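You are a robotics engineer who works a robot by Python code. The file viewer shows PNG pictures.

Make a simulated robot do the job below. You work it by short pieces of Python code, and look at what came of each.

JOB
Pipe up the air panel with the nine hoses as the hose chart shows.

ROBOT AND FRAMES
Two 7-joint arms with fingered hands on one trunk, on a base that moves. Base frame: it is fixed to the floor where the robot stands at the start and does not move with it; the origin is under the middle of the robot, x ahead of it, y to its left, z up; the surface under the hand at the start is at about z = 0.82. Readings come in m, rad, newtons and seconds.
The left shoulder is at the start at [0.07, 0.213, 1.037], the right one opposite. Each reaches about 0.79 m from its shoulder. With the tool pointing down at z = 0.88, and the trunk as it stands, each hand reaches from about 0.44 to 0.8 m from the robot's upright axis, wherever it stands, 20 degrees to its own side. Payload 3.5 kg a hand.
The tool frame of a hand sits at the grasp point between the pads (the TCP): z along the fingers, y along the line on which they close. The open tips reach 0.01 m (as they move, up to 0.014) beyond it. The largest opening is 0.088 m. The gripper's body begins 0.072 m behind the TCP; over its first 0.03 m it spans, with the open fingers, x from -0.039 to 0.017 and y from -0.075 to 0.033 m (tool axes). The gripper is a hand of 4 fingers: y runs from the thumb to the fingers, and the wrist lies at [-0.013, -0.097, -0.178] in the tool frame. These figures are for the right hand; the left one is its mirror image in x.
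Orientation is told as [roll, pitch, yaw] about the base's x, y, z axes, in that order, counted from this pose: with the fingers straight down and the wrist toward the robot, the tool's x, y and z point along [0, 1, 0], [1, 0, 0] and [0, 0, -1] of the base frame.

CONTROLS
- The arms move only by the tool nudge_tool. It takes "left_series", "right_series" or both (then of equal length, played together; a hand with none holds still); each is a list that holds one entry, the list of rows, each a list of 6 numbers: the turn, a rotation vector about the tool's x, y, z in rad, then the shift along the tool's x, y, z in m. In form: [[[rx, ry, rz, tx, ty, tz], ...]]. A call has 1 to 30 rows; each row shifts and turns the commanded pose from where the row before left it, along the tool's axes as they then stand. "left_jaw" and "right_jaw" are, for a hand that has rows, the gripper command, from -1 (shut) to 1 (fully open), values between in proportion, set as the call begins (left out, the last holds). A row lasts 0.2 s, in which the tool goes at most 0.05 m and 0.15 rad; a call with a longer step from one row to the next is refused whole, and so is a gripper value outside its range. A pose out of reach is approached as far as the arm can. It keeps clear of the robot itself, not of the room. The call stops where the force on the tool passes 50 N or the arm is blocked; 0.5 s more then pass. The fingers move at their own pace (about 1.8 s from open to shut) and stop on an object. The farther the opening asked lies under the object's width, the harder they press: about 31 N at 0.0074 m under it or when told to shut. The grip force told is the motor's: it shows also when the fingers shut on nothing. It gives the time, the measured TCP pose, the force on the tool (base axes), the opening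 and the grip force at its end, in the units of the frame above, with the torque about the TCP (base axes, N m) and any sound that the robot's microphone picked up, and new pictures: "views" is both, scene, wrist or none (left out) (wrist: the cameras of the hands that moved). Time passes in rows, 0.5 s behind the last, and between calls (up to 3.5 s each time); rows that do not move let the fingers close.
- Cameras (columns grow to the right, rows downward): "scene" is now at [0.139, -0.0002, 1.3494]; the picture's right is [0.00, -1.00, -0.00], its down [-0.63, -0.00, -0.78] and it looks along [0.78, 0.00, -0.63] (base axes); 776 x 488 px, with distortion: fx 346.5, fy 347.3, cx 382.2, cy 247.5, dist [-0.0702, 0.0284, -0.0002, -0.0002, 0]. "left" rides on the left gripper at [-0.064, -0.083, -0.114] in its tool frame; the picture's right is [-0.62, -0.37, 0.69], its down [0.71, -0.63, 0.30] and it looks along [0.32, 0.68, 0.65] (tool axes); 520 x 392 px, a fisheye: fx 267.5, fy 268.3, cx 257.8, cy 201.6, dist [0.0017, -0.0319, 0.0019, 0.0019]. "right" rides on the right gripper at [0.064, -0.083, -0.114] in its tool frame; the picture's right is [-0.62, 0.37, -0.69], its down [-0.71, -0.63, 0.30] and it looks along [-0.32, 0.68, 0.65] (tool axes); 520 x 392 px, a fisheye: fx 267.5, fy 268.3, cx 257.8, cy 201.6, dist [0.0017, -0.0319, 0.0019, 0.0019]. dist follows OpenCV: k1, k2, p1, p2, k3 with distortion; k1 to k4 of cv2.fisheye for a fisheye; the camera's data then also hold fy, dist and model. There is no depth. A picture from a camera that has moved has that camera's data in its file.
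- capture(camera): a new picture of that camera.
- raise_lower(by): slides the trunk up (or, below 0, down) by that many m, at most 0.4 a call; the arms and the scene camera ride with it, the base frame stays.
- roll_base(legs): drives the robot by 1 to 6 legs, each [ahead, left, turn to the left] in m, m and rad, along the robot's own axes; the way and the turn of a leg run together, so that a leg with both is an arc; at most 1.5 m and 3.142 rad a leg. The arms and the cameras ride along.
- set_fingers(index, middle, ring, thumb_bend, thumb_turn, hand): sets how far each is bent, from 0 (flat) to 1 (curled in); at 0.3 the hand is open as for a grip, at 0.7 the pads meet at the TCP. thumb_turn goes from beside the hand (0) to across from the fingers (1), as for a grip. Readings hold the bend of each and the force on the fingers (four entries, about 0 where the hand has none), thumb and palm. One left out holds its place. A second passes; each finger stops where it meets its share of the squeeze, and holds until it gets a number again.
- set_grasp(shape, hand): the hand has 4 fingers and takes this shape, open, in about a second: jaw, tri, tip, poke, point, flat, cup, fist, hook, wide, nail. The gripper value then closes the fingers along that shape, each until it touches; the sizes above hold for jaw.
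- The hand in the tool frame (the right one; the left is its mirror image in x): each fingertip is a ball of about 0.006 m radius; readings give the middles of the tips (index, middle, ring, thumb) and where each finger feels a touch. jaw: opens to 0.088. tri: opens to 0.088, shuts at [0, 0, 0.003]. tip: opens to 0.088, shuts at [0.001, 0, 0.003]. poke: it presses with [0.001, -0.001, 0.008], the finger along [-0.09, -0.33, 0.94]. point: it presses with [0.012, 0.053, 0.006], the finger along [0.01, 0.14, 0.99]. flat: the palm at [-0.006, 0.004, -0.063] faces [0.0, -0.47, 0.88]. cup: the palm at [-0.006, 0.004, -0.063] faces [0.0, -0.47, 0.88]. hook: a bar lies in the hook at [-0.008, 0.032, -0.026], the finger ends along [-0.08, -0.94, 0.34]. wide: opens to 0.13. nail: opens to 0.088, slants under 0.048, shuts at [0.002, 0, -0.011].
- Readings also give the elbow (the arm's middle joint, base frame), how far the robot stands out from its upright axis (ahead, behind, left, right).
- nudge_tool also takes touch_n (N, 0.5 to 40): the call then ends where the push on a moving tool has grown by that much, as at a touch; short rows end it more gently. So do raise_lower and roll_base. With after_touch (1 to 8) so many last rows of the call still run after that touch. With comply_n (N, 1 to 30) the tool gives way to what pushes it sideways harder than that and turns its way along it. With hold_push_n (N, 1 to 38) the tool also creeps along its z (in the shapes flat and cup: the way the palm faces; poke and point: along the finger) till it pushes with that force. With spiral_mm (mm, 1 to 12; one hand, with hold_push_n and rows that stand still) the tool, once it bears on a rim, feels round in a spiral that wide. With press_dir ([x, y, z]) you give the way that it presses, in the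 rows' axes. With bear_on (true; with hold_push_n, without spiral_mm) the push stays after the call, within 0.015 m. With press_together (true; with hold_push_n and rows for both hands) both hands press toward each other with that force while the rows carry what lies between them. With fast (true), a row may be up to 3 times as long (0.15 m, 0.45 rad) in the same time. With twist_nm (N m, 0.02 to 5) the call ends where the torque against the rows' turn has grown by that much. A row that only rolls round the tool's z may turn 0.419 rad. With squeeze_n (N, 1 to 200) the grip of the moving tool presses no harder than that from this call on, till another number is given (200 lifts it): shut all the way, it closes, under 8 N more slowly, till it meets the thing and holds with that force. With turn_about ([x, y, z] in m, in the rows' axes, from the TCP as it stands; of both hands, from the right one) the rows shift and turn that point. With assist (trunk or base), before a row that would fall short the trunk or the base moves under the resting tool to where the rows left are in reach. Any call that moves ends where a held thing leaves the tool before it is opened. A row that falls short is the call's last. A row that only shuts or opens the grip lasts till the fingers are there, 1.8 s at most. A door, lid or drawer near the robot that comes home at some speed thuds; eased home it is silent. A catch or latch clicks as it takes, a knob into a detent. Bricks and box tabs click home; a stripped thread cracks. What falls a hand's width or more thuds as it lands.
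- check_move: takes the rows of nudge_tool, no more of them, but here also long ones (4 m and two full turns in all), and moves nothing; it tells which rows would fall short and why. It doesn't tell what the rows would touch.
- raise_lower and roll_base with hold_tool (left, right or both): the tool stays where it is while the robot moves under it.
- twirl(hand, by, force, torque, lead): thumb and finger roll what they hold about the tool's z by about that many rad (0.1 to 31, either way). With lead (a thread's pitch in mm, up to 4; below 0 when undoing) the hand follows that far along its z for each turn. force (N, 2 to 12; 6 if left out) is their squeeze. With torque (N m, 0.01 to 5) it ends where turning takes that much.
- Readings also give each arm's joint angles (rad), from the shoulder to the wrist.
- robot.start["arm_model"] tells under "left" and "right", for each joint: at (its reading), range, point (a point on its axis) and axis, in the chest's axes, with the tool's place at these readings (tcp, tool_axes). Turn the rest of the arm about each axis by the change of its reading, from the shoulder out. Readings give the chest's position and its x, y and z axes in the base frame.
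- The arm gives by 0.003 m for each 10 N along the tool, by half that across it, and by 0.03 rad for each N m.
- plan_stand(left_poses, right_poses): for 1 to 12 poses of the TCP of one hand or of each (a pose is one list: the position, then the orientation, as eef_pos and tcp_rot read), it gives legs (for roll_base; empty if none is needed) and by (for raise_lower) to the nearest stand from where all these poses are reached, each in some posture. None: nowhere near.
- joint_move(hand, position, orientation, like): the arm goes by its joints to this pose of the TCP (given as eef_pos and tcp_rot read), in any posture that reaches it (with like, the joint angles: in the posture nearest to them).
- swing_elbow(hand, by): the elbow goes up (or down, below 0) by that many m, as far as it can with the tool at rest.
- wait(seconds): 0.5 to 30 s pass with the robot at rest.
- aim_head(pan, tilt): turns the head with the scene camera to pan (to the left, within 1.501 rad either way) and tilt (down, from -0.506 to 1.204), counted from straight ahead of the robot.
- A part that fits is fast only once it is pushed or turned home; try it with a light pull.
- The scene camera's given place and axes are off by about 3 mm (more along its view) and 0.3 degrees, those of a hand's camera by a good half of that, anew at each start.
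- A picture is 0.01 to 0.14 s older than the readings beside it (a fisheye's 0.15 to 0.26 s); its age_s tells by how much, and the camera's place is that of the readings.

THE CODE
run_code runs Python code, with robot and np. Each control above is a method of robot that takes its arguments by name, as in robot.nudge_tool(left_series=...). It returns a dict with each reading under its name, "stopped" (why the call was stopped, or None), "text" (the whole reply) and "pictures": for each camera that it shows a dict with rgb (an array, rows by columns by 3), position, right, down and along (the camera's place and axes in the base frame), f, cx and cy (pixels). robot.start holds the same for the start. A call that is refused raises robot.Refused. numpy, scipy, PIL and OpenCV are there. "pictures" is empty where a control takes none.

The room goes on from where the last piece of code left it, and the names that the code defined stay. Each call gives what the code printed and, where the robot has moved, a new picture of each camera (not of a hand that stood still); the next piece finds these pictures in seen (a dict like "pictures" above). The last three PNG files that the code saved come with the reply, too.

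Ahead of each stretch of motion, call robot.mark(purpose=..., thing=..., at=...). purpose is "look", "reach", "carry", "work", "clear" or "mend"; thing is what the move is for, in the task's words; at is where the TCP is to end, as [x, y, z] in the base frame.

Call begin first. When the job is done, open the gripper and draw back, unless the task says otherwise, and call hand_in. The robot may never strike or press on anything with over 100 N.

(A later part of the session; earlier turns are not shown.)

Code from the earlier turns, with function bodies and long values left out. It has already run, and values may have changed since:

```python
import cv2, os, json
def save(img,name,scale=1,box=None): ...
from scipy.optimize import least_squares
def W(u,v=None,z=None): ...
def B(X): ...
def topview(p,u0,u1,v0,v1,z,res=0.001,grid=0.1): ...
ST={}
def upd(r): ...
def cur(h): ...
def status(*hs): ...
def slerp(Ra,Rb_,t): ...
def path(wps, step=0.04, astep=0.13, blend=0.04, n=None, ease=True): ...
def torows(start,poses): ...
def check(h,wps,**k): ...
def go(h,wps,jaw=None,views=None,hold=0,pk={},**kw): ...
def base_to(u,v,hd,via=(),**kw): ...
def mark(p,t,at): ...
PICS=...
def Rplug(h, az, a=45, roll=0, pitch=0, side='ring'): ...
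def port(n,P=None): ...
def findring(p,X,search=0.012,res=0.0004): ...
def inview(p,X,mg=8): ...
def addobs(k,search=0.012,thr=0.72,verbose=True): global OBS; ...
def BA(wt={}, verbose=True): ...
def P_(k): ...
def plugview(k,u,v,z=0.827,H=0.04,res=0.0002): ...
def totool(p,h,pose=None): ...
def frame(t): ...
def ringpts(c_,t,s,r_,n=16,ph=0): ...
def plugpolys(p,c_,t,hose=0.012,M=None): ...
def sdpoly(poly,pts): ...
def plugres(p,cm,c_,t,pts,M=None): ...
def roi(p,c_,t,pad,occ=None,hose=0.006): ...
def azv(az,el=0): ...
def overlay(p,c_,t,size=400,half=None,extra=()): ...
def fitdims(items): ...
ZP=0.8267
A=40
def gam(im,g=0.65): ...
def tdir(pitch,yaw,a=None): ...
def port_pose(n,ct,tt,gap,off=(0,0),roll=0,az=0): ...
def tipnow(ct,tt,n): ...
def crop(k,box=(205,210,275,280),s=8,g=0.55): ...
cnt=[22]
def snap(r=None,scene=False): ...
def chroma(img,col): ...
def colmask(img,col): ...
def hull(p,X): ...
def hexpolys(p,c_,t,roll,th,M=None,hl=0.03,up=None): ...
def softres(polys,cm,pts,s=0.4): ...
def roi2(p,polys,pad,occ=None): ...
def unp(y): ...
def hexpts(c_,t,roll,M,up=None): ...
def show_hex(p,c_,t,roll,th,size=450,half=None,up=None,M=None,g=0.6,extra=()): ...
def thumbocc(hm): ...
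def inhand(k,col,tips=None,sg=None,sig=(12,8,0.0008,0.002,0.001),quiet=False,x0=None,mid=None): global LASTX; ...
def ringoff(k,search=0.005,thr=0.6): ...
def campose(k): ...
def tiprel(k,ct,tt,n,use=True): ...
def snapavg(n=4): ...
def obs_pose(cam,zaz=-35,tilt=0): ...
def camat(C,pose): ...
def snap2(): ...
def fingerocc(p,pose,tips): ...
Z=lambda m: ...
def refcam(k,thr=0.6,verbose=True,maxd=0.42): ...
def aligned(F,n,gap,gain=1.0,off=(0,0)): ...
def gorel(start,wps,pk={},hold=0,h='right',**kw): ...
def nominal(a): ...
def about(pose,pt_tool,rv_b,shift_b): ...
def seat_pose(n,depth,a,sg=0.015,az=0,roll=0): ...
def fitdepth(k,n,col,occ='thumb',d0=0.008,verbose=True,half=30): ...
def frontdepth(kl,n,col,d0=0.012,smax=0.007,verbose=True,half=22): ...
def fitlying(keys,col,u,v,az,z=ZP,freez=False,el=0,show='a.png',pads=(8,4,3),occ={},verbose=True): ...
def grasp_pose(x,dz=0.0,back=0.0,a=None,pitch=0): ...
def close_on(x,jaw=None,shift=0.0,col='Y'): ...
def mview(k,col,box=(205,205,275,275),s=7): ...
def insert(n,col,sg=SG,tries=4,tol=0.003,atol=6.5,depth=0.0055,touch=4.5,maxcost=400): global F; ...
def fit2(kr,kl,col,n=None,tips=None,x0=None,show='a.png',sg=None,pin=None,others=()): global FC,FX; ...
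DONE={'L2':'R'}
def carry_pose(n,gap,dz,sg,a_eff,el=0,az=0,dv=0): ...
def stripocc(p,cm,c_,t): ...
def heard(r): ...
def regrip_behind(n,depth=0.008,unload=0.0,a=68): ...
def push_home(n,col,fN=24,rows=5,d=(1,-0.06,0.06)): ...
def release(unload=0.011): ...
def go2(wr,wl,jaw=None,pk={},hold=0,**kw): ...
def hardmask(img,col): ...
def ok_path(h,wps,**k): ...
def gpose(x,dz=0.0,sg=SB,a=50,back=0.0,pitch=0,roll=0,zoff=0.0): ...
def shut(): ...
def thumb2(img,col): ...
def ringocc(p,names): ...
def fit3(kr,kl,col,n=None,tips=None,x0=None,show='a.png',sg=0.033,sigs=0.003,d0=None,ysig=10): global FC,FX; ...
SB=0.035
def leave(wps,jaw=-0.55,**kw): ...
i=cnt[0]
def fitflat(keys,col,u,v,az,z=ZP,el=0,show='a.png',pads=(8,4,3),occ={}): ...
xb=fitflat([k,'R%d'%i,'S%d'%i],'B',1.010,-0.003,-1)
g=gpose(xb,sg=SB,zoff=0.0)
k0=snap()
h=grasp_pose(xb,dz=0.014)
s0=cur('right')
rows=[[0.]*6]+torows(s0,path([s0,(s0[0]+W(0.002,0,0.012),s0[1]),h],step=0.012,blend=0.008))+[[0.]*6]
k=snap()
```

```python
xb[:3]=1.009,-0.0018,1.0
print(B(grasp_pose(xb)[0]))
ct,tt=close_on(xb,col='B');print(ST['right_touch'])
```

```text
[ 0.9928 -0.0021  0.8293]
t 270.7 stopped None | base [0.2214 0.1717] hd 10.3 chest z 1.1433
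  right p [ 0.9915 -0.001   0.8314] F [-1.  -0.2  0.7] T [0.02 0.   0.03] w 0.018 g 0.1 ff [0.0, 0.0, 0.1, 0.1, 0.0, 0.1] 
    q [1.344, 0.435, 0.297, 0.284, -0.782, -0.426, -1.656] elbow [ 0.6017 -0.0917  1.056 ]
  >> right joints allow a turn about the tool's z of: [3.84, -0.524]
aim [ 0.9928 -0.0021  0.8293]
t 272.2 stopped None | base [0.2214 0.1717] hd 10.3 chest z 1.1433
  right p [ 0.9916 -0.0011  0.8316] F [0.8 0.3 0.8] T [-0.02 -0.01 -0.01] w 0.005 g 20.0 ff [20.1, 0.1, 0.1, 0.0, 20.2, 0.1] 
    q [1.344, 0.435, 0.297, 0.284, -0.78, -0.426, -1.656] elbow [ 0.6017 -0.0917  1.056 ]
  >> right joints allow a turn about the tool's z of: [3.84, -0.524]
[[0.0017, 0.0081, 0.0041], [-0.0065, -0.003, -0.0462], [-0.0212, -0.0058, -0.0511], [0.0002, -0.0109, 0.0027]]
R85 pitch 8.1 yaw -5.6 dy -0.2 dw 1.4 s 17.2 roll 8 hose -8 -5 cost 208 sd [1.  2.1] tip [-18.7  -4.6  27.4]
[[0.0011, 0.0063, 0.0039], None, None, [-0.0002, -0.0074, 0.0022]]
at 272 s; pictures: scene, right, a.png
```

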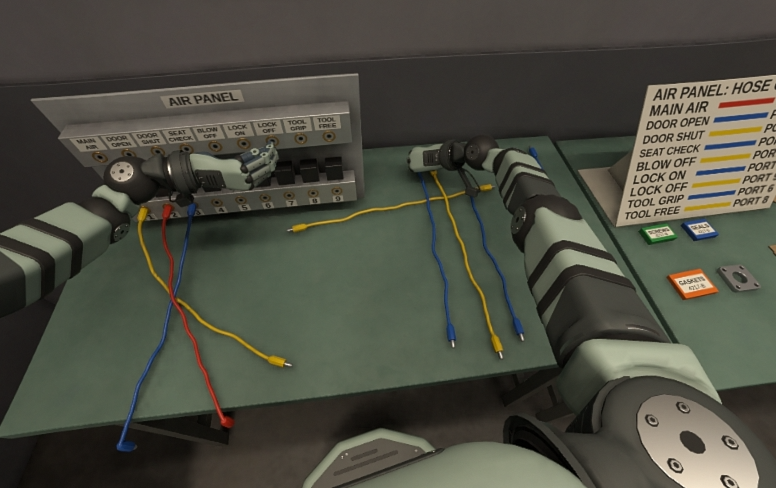

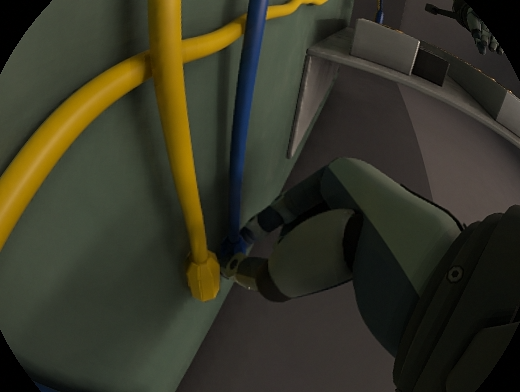

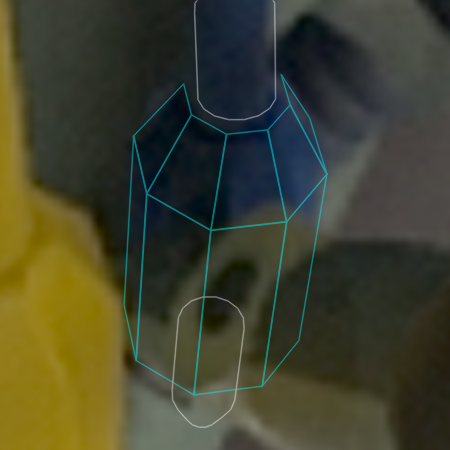

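```python
n='L4';col='B';sg=0.017
cp=carry_pose(n,0.007,0.0,sg,47)
mark('carry','blue hose plug to port 4',cp[0])
s0=cur('right')
wps=[(s0[0]+W(-0.006,0,0.035),s0[1]),(W(0.905,0.025,0.97),Rplug('right',3,48,pitch=15)),(W(0.785,0.085,1.0),Rplug('right',8,48,pitch=20)),(W(0.765,0.15,0.95),Rplug('right',12,48,pitch=12))]
if ok_path('right',wps):
    r=go('right',wps,pk=dict(step=0.035,blend=0.06));status('right')
    k=snap(scene=True);save(PICS['S%d'%cnt[0]]['rgb'],'b.png')
    if not r['stopped'] and min(ST['right_finger forces'][0],ST['right_finger forces'][4])>5:
        r=base_to(0.22,0.425,10);status('right')
        k=snap();ct,tt,im=inhand(k,col,sg=sg);save(im,'a.png')
else: check('right',wps)
```

```text
t 275.9 stopped None | base [0.2214 0.1717] hd 10.3 chest z 1.1435
  right p [0.764  0.1484 0.9512] F [-0.  -0.5 -0.1] T [ 0.02  0.03 -0.02] w 0.0051 g 20.3 ff [19.9, 0.0, 0.1, 0.0, 20.0, 0.0] 
    q [2.255, 0.161, -0.166, 2.136, -1.066, 0.492, -2.442] elbow [ 0.5757 -0.0302  1.3048]
  >> right joints allow a turn about the tool's z of: [2.443, -0.873]
t 278.9 stopped None | base [0.2183 0.4261] hd 9.9 chest z 1.1448
  right p [0.7627 0.3982 0.9513] F [-0.2  0.9  0. ] T [0.01 0.   0.01] w 0.0051 g 20.1 ff [19.4, 0.1, 0.0, 0.1, 19.5, 0.1] 
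    q [2.255, 0.161, -0.164, 2.136, -1.066, 0.492, -2.442] elbow [0.5744 0.2177 1.3066]
R87 pitch 2.0 yaw -3.0 dy 0.9 dw 1.2 s 18.6 roll 12 hose -11 7 cost 37 sd [1.4 2. ] tip [-21.7  -2.   26.1]
at 279 s; pictures: scene, right, left, b.png, a.png
```

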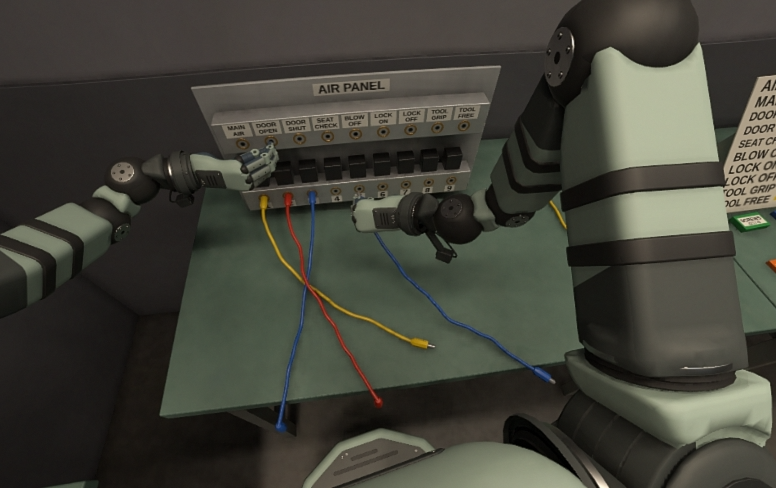

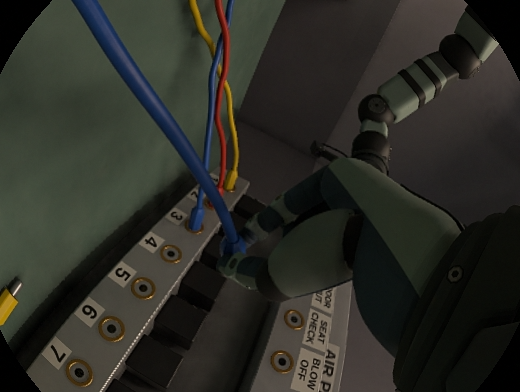

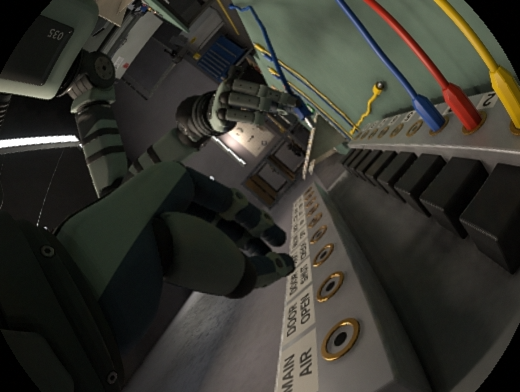

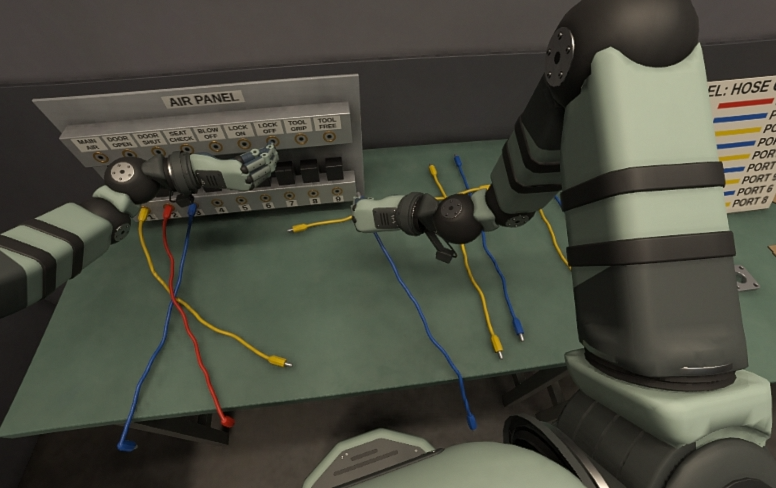

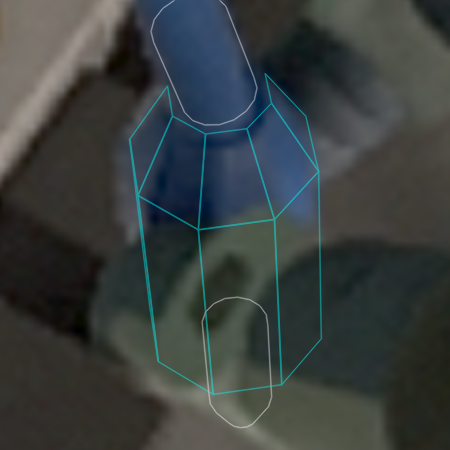

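```python
kr,kl=snap2();F=fit2(kr,kl,col,n,sg=0.018,x0=list(LASTX)+[0,0],show=None)
a_eff=A+FX[0];sg=FX[4]
cp=carry_pose(n,0.006,0.0,sg,a_eff,az=-FX[1]*0.7,dv=-0.0005)
r=go('right',[(cp[0]+W(-0.02,-0.003,0.008),cp[1]),cp],pk=dict(step=0.025,blend=0.02),hold=2);status('right')
ok=insert(n,col,sg=sg,tol=0.0035);print(ok)
```

```text
R88 pitch 5.4 yaw 0.5 dy -0.2 dw 0.7 s 16.9 gapL [-0.4 -0.3] cost 166 | tip rel L4 [-73.5 -43.5  65.5] az 12.4 el 14.9
t 280.7 stopped None | base [0.2183 0.4262] hd 9.9 chest z 1.1437
  right p [0.8279 0.4482 0.8929] F [-1.  -0.1  0.4] T [-0.03  0.04  0.  ] w 0.0051 g 19.8 ff [19.3, 0.0, 0.1, 0.0, 19.6, 0.0] 
    q [2.143, -0.056, 0.003, 1.754, -0.555, 0.452, -1.632] elbow [0.5804 0.2883 1.2793]
  >> right joints allow a turn about the tool's z of: [2.793, -1.047]
R89 pitch 0.8 yaw -2.2 dy 0.8 dw 1.6 s 18.2 gapL [-0. -0.] cost 93 | tip rel L4 [-6.  -1.8  0.6] az -2.4 el 4.9
t 282.9 stopped stopped in row 5 (right hand): the force on the tool changed by as much as was asked; the commanded pose now lies on the row's line, as far along as the tool got | base [0.2183 0.4261] hd 9.9 chest z 1.1437
  right p [0.8383 0.4494 0.8908] F [-0.3 -2.1  1.1] T [ 0.01 -0.06 -0.03] w 0.0051 g 19.9 ff [19.6, 0.0, 0.0, 0.0, 21.2, 0.0] 
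    q [2.124, -0.058, 0.005, 1.705, -0.545, 0.428, -1.613] elbow [0.5858 0.2919 1.2741]
  >> right joints allow a turn about the tool's z of: [3.142, -1.047]
  >> stopped in row 5 (right hand): the force on the tool changed by as much as was asked; the commanded pose now lies on the row's line, as far along as the tool got
R90 pitch 1.5 yaw -6.4 dy -0.3 dw 1.8 s 17.8 gapL [-0.2  0.9] cost 82 | tip rel L4 [ 2.7 -2.9 -1. ] az -6.6 el 4.2
False
at 283 s; pictures: scene, right, a.png, c.png
```

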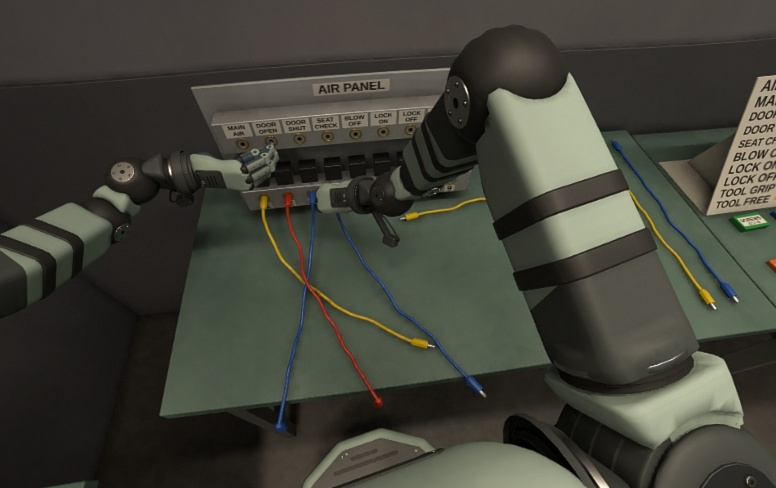

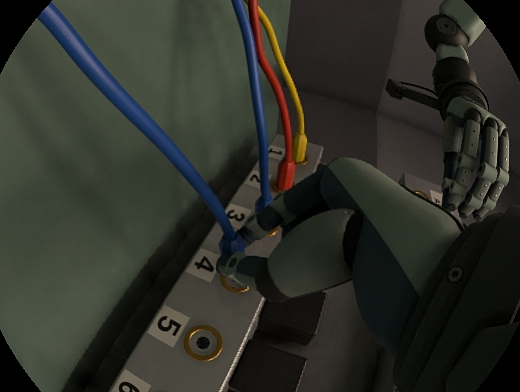

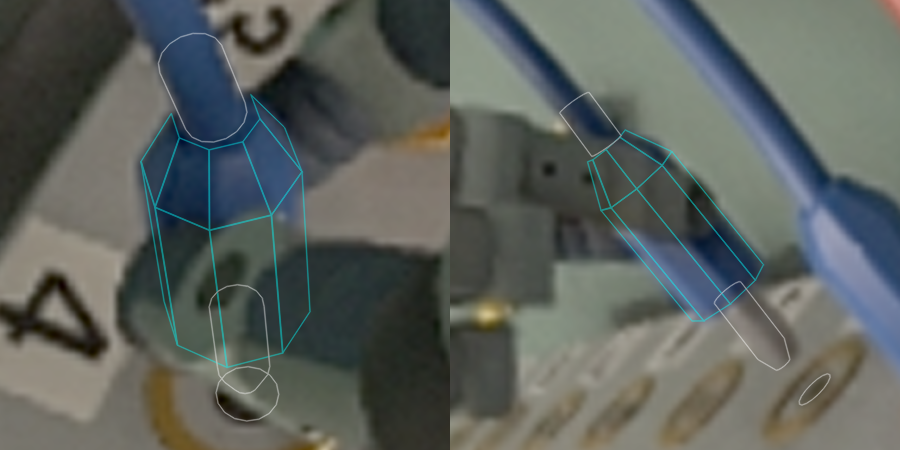

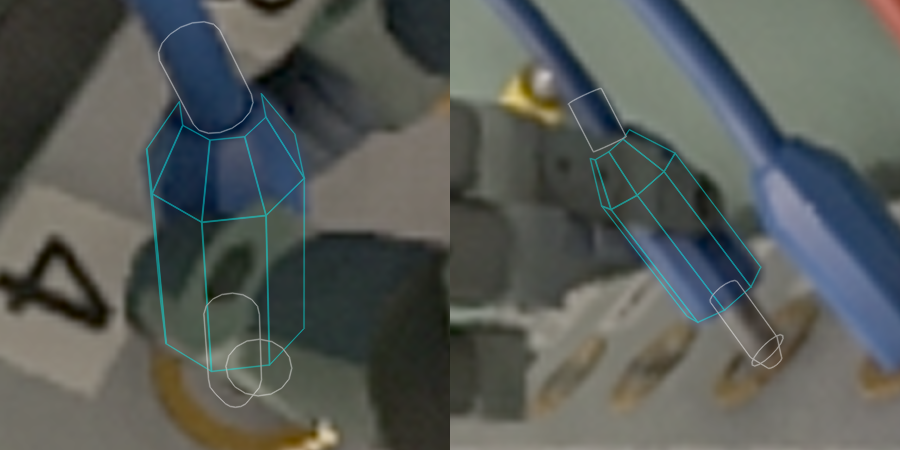

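```python
def to_catch(n,col,travel=0.0075,touch=9):
    s0=cur('right');f=B(ST['right_contact_force']);lat=np.clip(f[1:]*0.0003,-0.0012,0.0012)
    w1=(s0[0]+W(0.002,*lat),s0[1]);w2=(s0[0]+W(travel,*lat),s0[1])
    r=upd(robot.nudge_tool(right_series=[torows(s0,[w1]+path([w1,w2],step=0.003,ease=False))],touch_n=touch));status('right')
    kr,kl=snap2();dp,im=frontdepth(kl,n,col,d0=0.008,smax=0.005);save(im,'b.png');print('moved',B(cur('right')[0]-s0[0]));return dp
dp=to_catch(n,col)
```

```text
t 284.3 stopped None | base [0.2182 0.4262] hd 9.9 chest z 1.1445
  right p [0.8396 0.4505 0.8916] F [-9.8 -0.7  1.4] T [-0.02 -0.04  0.01] w 0.005 g 19.6 ff [20.8, 0.0, 0.0, 0.0, 22.5, 0.1] 
    q [2.115, -0.054, 0.002, 1.681, -0.548, 0.405, -1.604] elbow [0.5828 0.288  1.2701]
  >> right joints allow a turn about the tool's z of: [3.316, -1.047]
L91 L4 depth 3.8 dz -1.2 cost 24
moved [0.0012 0.0011 0.0008]
at 284 s; pictures: scene, b.png
```

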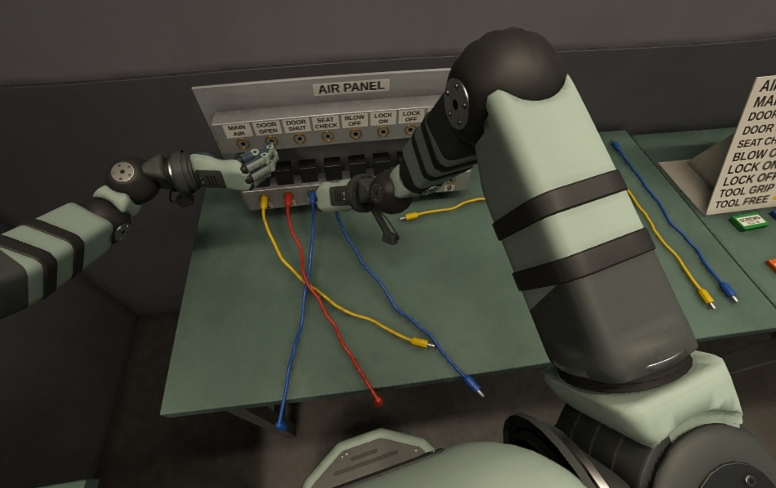

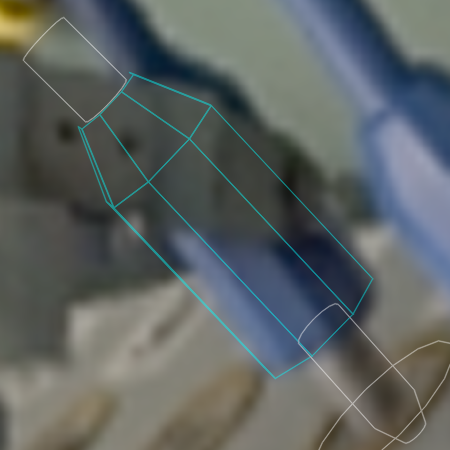

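```python
def level_push(n,col,el,az=0,fN=8,still=2,nrow=3):
    s0=cur('right');pt=s0[1].T@(W(port(n)+[0.002,0,0])-s0[0])
    w=about(s0,pt,np.array([0,el,-az]),np.zeros(3))
    rows=torows(s0,path([s0,w],n=nrow,ease=False))+[[0.]*6]*still
    pd=slerp(s0[1],w[1],0.7).T@W(1,0,0)
    r=upd(robot.nudge_tool(right_series=[rows],hold_push_n=fN,press_dir=[float(v) for v in pd]));status('right')
    kr,kl=snap2();dp,im=frontdepth(kl,n,col,d0=0.008,smax=0.005);save(im,'b.png');print('moved',B(cur('right')[0]-s0[0]));return dp
dp=level_push(n,col,7,0)
```

```text
t 285.4 stopped None | base [0.2184 0.4262] hd 9.9 chest z 1.1444
  right p [0.8437 0.4502 0.8967] F [-5.  -1.   0.3] T [-0.   -0.03 -0.01] w 0.0049 g 20.1 ff [20.3, 0.1, 0.1, 0.0, 21.6, 0.0] 
    q [2.138, -0.044, 0.009, 1.621, -0.525, 0.232, -1.492] elbow [0.5829 0.2855 1.278 ]
  >> right joints allow a turn about the tool's z of: [2.967, -1.571]
L92 L4 depth 7.1 dz 1.0 cost 13
moved [ 0.0041 -0.0004  0.0051]
at 286 s; pictures: scene, right, b.png
```

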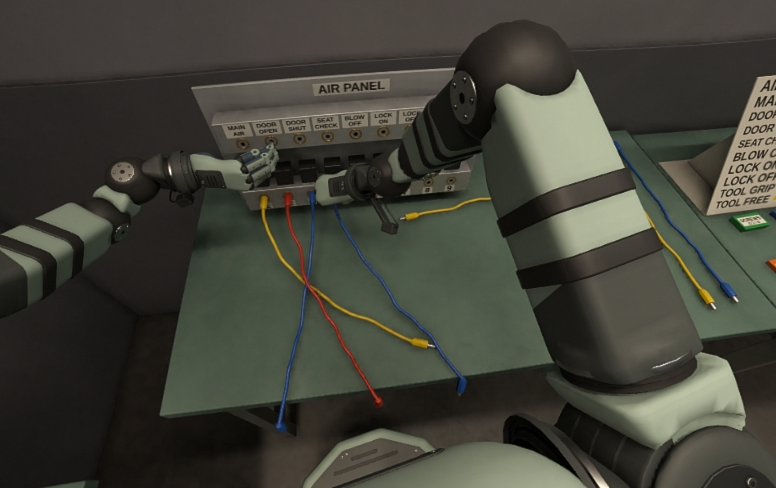

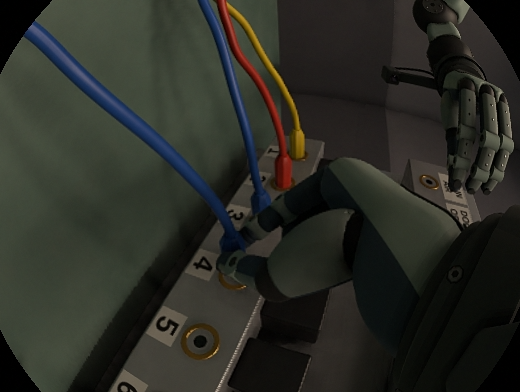

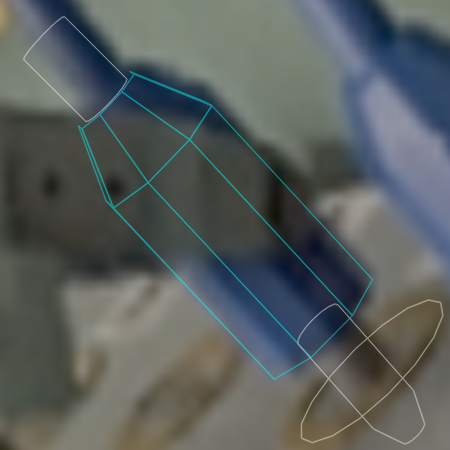

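```python
s0=cur('right');mark('work','push the blue hose plug home in port 4',s0[0]+W(0.006,0,0))
rows=[[0.]*6]*2+torows(s0,path([s0,(s0[0]+W(0.017,0,0),s0[1])],n=5,ease=False))
r=upd(robot.nudge_tool(right_series=[rows],right_jaw=-1,squeeze_n=200,touch_n=27));status('right');print(B(cur('right')[0]-s0[0]),ST['right_fingertips'],ST['right_touch'])
kr,kl=snap2();dp,im=frontdepth(kl,n,col,d0=0.01,smax=0.005);save(im,'b.png')
```

```text
t 287.5 stopped None | base [0.2182 0.4262] hd 9.9 chest z 1.1435
  right p [0.8533 0.4514 0.899 ] F [-18.5  -3.8  10. ] T [-0.07  0.13  0.13] w 0.0056 g 30.9 ff [28.3, 0.0, 0.0, 0.0, 33.1, 0.0] 
    q [2.108, -0.035, 0.005, 1.539, -0.529, 0.173, -1.47] elbow [0.5868 0.2829 1.2727]
  >> right joints allow a turn about the tool's z of: [2.793, -1.92]
[0.0096 0.0012 0.0023] [[0.001, 0.0047, 0.0021], [-0.0069, -0.0017, -0.0486], [-0.0211, -0.0038, -0.0549], [0.0103, -0.0102, 0.0014]] [[0.0016, 0.0032, 0.0043], None, None, [0.0099, -0.0064, 0.0022]]
L93 L4 depth 7.5 dz 0.7 cost 79
at 288 s; pictures: scene, right, b.png
```

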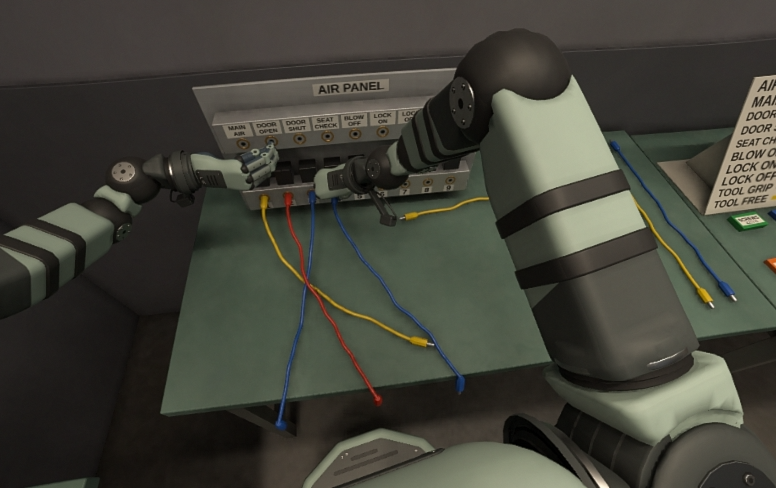

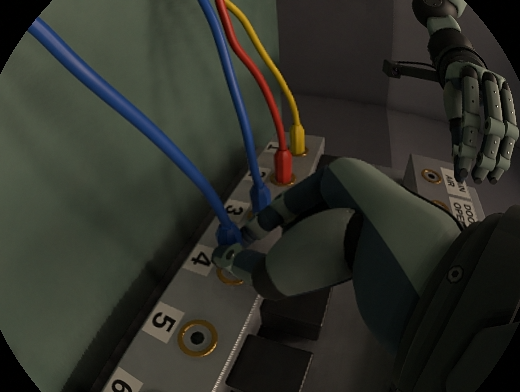

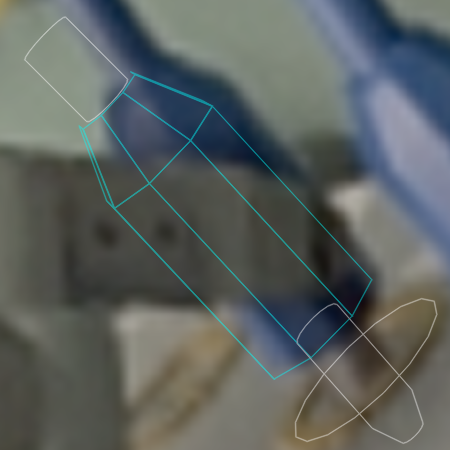

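```python
def seat(n,col,a=68,roll=0,depth=0.0085,fN=30,az=0):
    s0=cur('right');f=B(ST['right_contact_force']);c0=(s0[0]-W(f)*0.0004,s0[1])
    sp=seat_pose(n,depth,a,sg=0.0325,roll=roll,az=az)
    mark('work','push the hose plug home in '+NAME(n),sp[0]+W(0.006,0,0))
    w1=(s0[0]+W(-0.001,0,0),s0[1])
    rows=torows(c0,path([c0,w1],n=2,ease=False)+path([w1,sp],step=0.01,astep=0.13))+[[0.]*6]
    r=upd(robot.nudge_tool(right_series=[rows],right_jaw=-0.52,squeeze_n=200))
    e=B(cur('right')[0]-sp[0]);print('regrip err',e,r['stopped'])
    if r['stopped'] or np.linalg.norm(e)>0.0022: r=go('right',[sp],pk=dict(n=1,ease=False),hold=1);print('regrip err',B(cur('right')[0]-sp[0]))
    kr,kl=snap2();dp,im=frontdepth(kl,n,col,d0=0.008);save(np.hstack([cv2.resize(crop(kr,(195,220,285,310),5),(450,450)),im]),'c.png')
    if not 0.005<dp<0.012: print('plug not at the catch');return False
    r=upd(robot.nudge_tool(right_series=[[[0.]*6]],right_jaw=-1));print('w',ST['right_width'],ST['right_finger forces'],ST['right_touch'])
    ok,dp=push_home(n,col,fN=fN,rows=5,d=(1,-0.03,0.03))
    if ok: DONE[n]=col
    return ok
LBL=dict(U1='MAIN AIR',U2='DOOR OPEN',U3='DOOR SHUT',U4='SEAT CHECK',U5='BLOW OFF',U6='LOCK ON',U7='LOCK OFF',U8='TOOL GRIP',U9='TOOL FREE')
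NAME=lambda n: LBL.get(n,'port '+n[1])
ok=seat(n,col);print(ok)
```

```text
regrip err [ 0.002  -0.0025  0.0005] None
regrip err [ 0.0008 -0.0004 -0.0012]
L94 L4 depth 7.1 dz 0.4 cost 11
w 0.0001 [4.3, 0.0, 0.0, 0.1, 4.3, 0.0] [[-0.0006, 0.0035, 0.0066], None, None, [-0.0007, -0.0055, 0.0052]]
t 292.9 stopped None | base [0.2182 0.4262] hd 9.9 chest z 1.1441
  right p [0.8357 0.4494 0.8904] F [-20.6  -2.    1.6] T [-0.04  0.04 -0.06] w 0.0001 g 5.0 ff [10.4, 0.0, 0.1, 0.0, 14.2, 0.0] 
    q [1.979, -0.115, -0.063, 1.758, -0.764, 0.908, -2.007] elbow [0.5951 0.3085 1.2345]
  >> right joints allow a turn about the tool's z of: [1.745, -0.698]
  >> heard: snap
[0.0096 0.0026 0.0008] [[0.0005, 0.0064, 0.004], [-0.0064, -0.0027, -0.0418], [-0.0212, -0.0059, -0.0489], [0.0007, -0.0103, 0.0028]]
L95 L4 depth 12.7 dz 1.0 cost 14
True
at 293 s; pictures: scene, right, c.png, b.png
```

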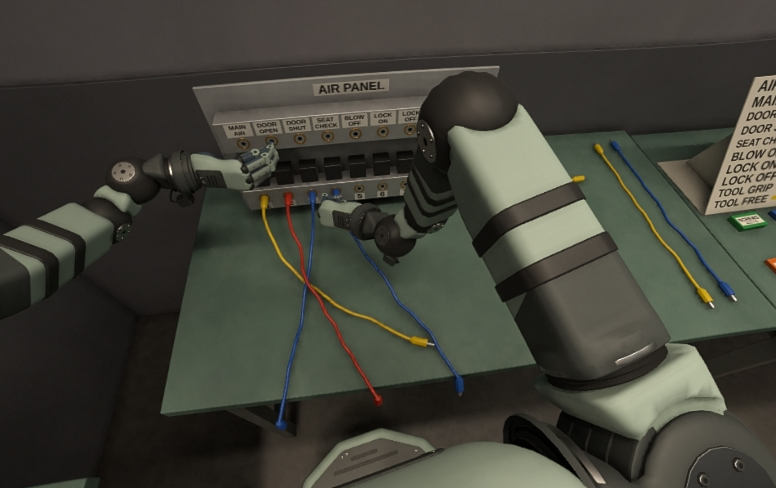

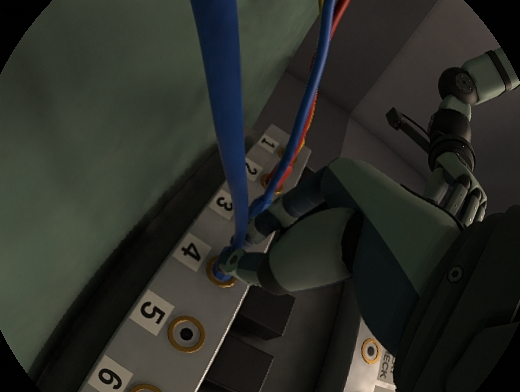

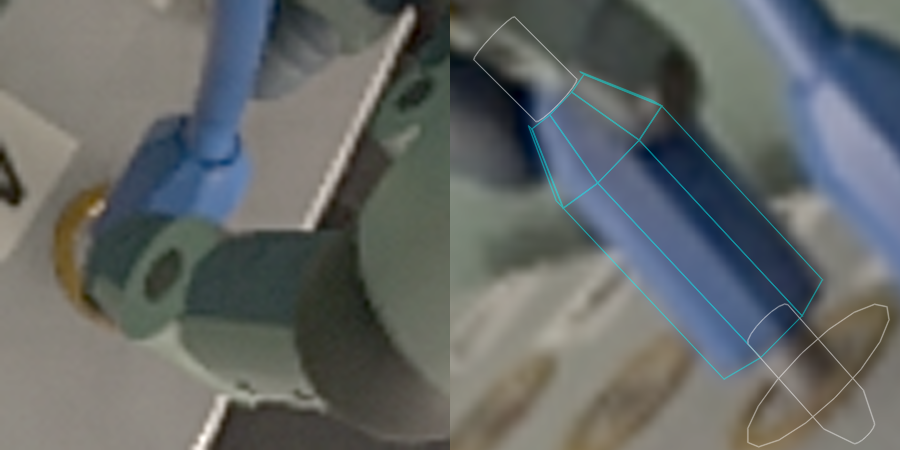

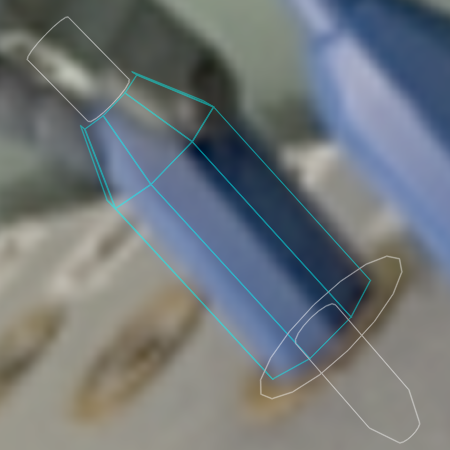

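```python
Rm=Rplug('right',5,48)
w=(W(0.79,0.36,0.96),Rm)
mark('clear','let go of the blue hose at port 4',w[0])
r=leave([(W(0.795,0.44,0.945),slerp(cur('right')[1],Rm,0.5)),w],jaw=-0.57,squeeze_n=20);status('right')
xy=np.array([0.979,-0.034,5.5,ZP,0,0,0])
mark('reach','far plug of the yellow hose for port 7',grasp_pose(xy)[0])
r=base_to(0.22,0.16,10);status()
k=snap(r,scene=True);i=cnt[0]
save(topview(P_('S%d'%i),0.42,1.1,-0.4,0.7,0.826),'c.png')
xy=fitflat(['R%d'%i],'Y',*xy[:3],show='b.png')
h=grasp_pose(xy,dz=0.02)
wps=[(W(0.86,-0.02,0.92),h[1]),h]
if ok_path('right',wps) and np.hypot(xy[0]-0.979,xy[1]+0.034)<0.015:
    r=go('right',wps,hold=1,pk=dict(step=0.04,blend=0.06));status('right')
    k=snap();xy=fitflat([k,'R%d'%i],'Y',*xy[:3],show='a.png')
```

```text
t 295.1 stopped None | base [0.2183 0.4262] hd 9.9 chest z 1.1442
  right p [0.7908 0.3567 0.9586] F [ 0.4 -0.6 -0.1] T [-0.02  0.03  0.04] w 0.0221 g 0.1 ff [0.0, 0.0, 0.0, 0.0, 0.0, 0.0] 
    q [2.358, 0.056, -0.305, 2.032, -0.962, 0.335, -1.977] elbow [0.5535 0.2424 1.3332]
  >> right joints allow a turn about the tool's z of: [1.222, -0.873]
t 297.5 stopped None | base [0.2205 0.1577] hd 9.9 chest z 1.1439
plug [ 0.9806 -0.0395  2.887  -3.1434 -3.8296] cost 16
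t 300.3 stopped None | base [0.2204 0.1575] hd 9.9 chest z 1.1438
  right p [ 0.9632 -0.0405  0.8519] F [ 0.5 -0.7  1.1] T [0.06 0.03 0.03] w 0.0221 g 0.1 ff [0.1, 0.0, 0.0, 0.0, 0.0, 0.0] 
    q [1.604, 0.454, -0.124, 0.682, -0.97, -0.131, -1.618] elbow [ 0.6111 -0.1226  1.1227]
  >> right joints allow a turn about the tool's z of: [3.665, -2.269]
plug [ 0.9759 -0.0383  2.3785  3.5026 -7.6961] cost 217
at 300 s; pictures: scene, right, left, c.png, b.png, a.png
```

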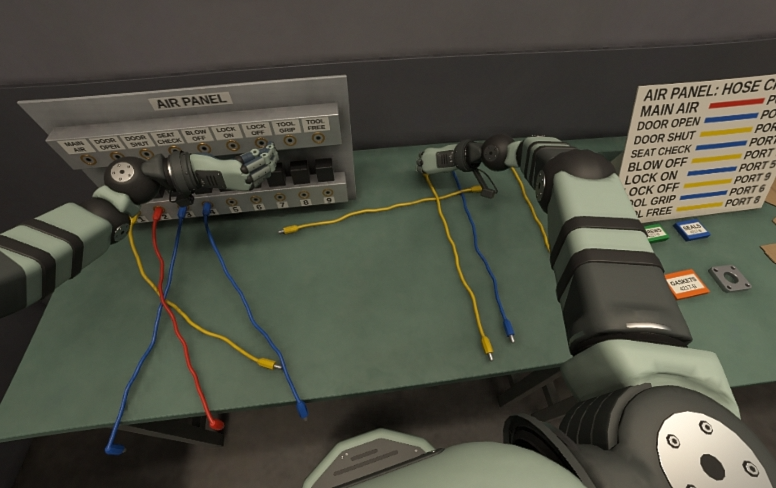

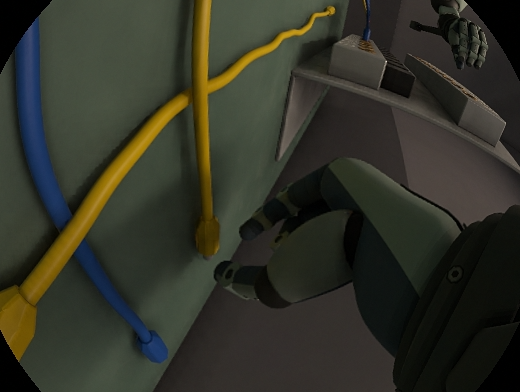

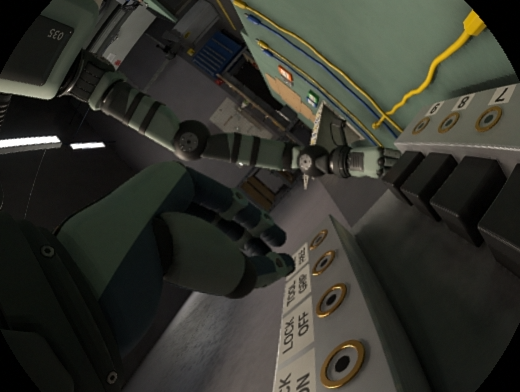

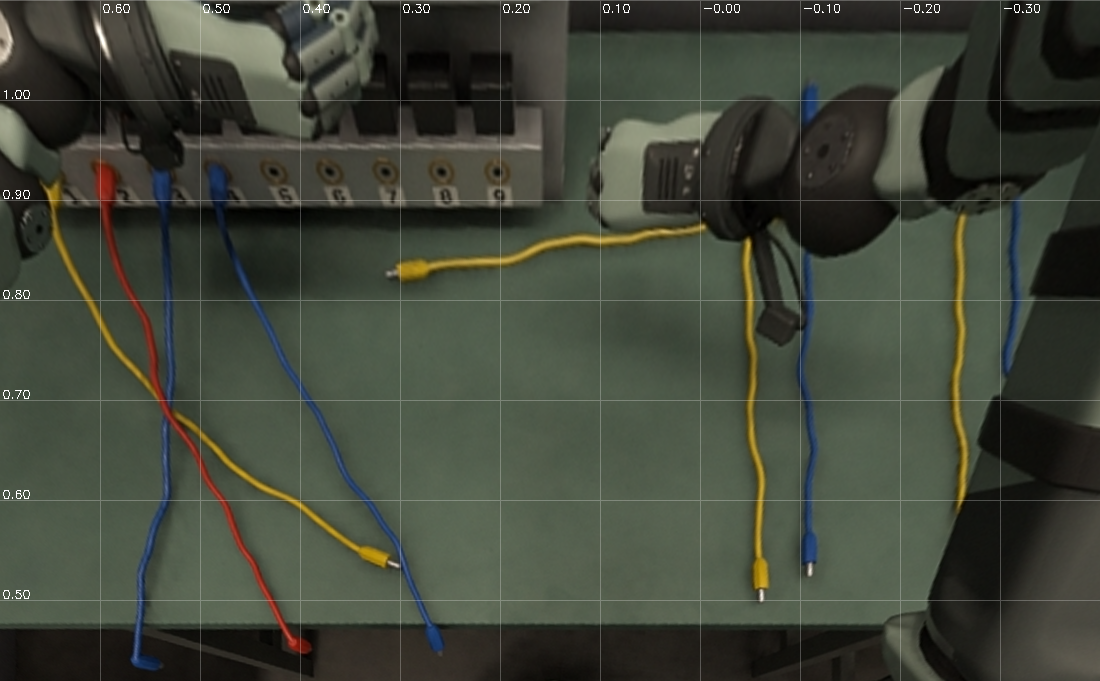

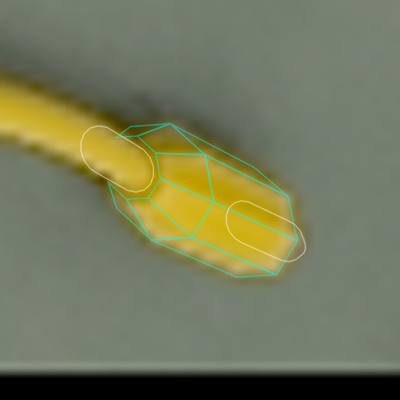

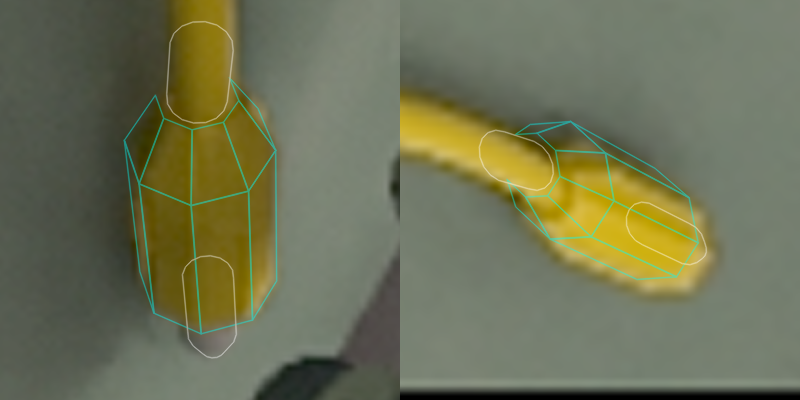

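```python
xy=fitflat([k],'Y',*xy[:3],show='b.png')
def pick(x,col,dz=0.0008,sg=0.0145,a=48,roll=0,jaw=None):
    gp=gpose(x,sg=sg,a=a,zoff=0.0006+dz,roll=roll)
    r=go('right',[gp],pk=dict(step=0.009),jaw=jaw,hold=1);print('aim err',B(cur('right')[0]-gp[0]),'F',B(ST['right_contact_force']),ST['right_finger forces'])
    r=upd(robot.nudge_tool(right_series=[[[0.]*6]],right_jaw=-1,squeeze_n=20))
    for i in range(2):
        if ST['right_grip_force']>12: break
        r=upd(robot.nudge_tool(right_series=[[[0.]*6]]))
    status('right');print(ST['right_fingertips'],ST['right_touch'])
    k=snap();ct,tt,im=inhand(k,col,sg=sg+0.001,sig=(12,8,0.0008,0.002,0.002));save(im,'a.png')
    return firm()
def firm(th=5): return min(ST['right_finger forces'][0],ST['right_finger forces'][4])>th
print(pick(xy,'Y'))
```

```text
plug [ 0.976  -0.0381  2.1794 -0.9097 -3.879 ] cost 74
aim err [-0.0009  0.0008  0.0006] F [ 0.2537  0.8577 -0.6   ] [0.0, 0.0, 0.0, 0.0, 0.1, 0.0]
t 302.9 stopped None | base [0.2204 0.1575] hd 9.9 chest z 1.1439
  right p [ 0.9587 -0.038   0.8304] F [0.7 0.3 0. ] T [ 0.04 -0.03  0.01] w 0.0107 g 19.5 ff [17.1, 0.1, 0.1, 0.1, 17.0, 0.0] 
    q [1.56, 0.443, -0.117, 0.684, -0.951, -0.089, -1.632] elbow [ 0.6136 -0.1188  1.1145]
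  >> right joints allow a turn about the tool's z of: [3.665, -2.443]
[[0.001, 0.0111, 0.0032], [-0.0069, -0.0033, -0.0424], [-0.0213, -0.0054, -0.0491], [-0.0004, -0.0101, 0.0018]] [[-0.0002, 0.0091, 0.0035], None, None, [0.0001, -0.0058, 0.0015]]
R98 pitch 12.8 yaw 16.9 dy 0.4 dw 0.7 s 14.2 roll 14 hose 4 5 cost 60 sd [1.3 2.3] tip [-15.5   9.1  24.4]
True
at 303 s; pictures: scene, right, b.png, a.png
```

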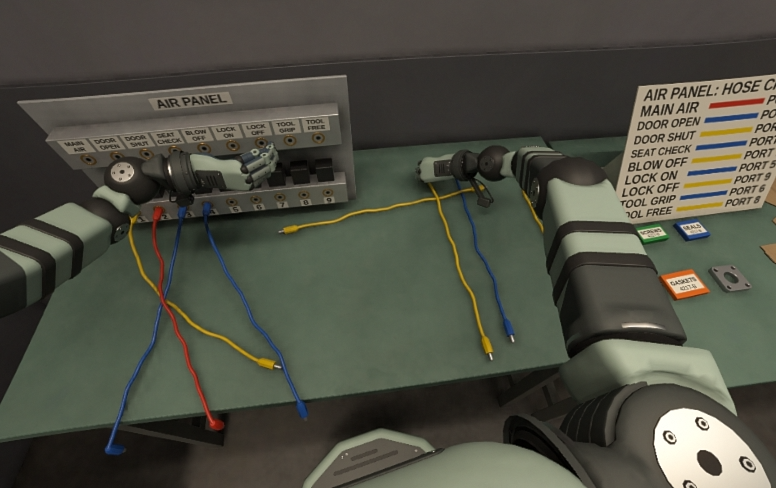

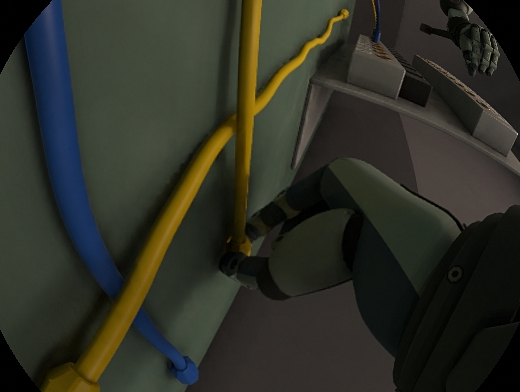

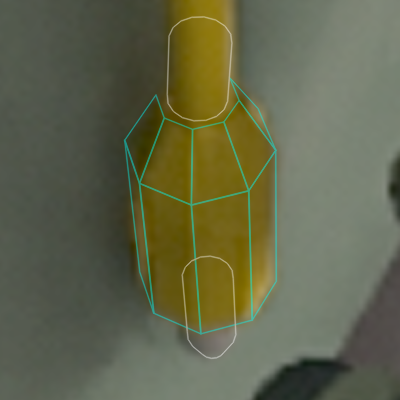

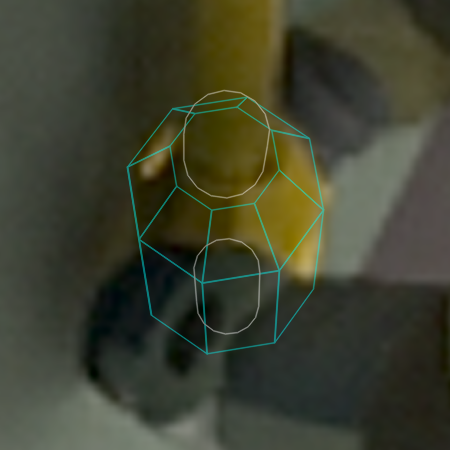

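```python
n='L7';col='Y';sg=0.016
cp=carry_pose(n,0.007,0.0,sg,45)
mark('carry','yellow hose plug to port 7',cp[0])
s0=cur('right')
wps=[(s0[0]+W(-0.006,0,0.035),s0[1]),(W(0.89,-0.005,0.97),Rplug('right',5,48,pitch=15)),(W(0.795,0.07,1.0),Rplug('right',8,48,pitch=20)),(W(0.775,0.15,0.95),Rplug('right',10,48,pitch=10))]
if ok_path('right',wps):
    r=go('right',wps,pk=dict(step=0.035,blend=0.06));status('right')
    if not r['stopped'] and firm():
        r=base_to(0.22,0.275,10);status('right')
        kr,kl=snap2();ct,tt,im=inhand(kr,col,sg=sg,sig=(12,6,0.0008,0.002,0.002));save(im,'b.png')
        F=fit2(kr,kl,col,n,sg=sg,x0=list(LASTX)+[0,0])
else: check('right',wps)
```

```text
t 306.6 stopped None | base [0.2204 0.1575] hd 9.9 chest z 1.1432
  right p [0.7769 0.1493 0.9465] F [-0.4  0.4 -0.4] T [ 0.03 -0.04  0.03] w 0.0098 g 19.9 ff [17.8, 0.0, 0.0, 0.0, 17.8, 0.0] 
    q [2.257, 0.005, -0.185, 2.068, -1.033, 0.553, -2.218] elbow [ 0.5726 -0.0062  1.3087]
  >> right joints allow a turn about the tool's z of: [1.571, -0.524]
t 308.3 stopped None | base [0.2183 0.2756] hd 10.1 chest z 1.143
  right p [0.7747 0.2702 0.9476] F [-0.2 -0.  -1.1] T [-0.03 -0.02 -0.03] w 0.0098 g 19.8 ff [17.6, 0.0, 0.1, 0.1, 17.7, 0.1] 
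    q [2.257, 0.005, -0.185, 2.068, -1.033, 0.553, -2.218] elbow [0.5691 0.1162 1.3046]
R99 pitch 4.5 yaw 0.4 dy -0.4 dw -0.2 s 18.4 roll -0 hose -1 15 cost 17 sd [1.6 1.7] tip [-22.1   0.9  24.9]
R99 pitch 6.0 yaw -0.7 dy -1.0 dw -0.4 s 17.8 gapL [-0.1  0.3] cost 93 | tip rel L7 [-59.  -21.7  62.4] az 9.7 el 12.2
at 309 s; pictures: scene, right, left, b.png, a.png
```

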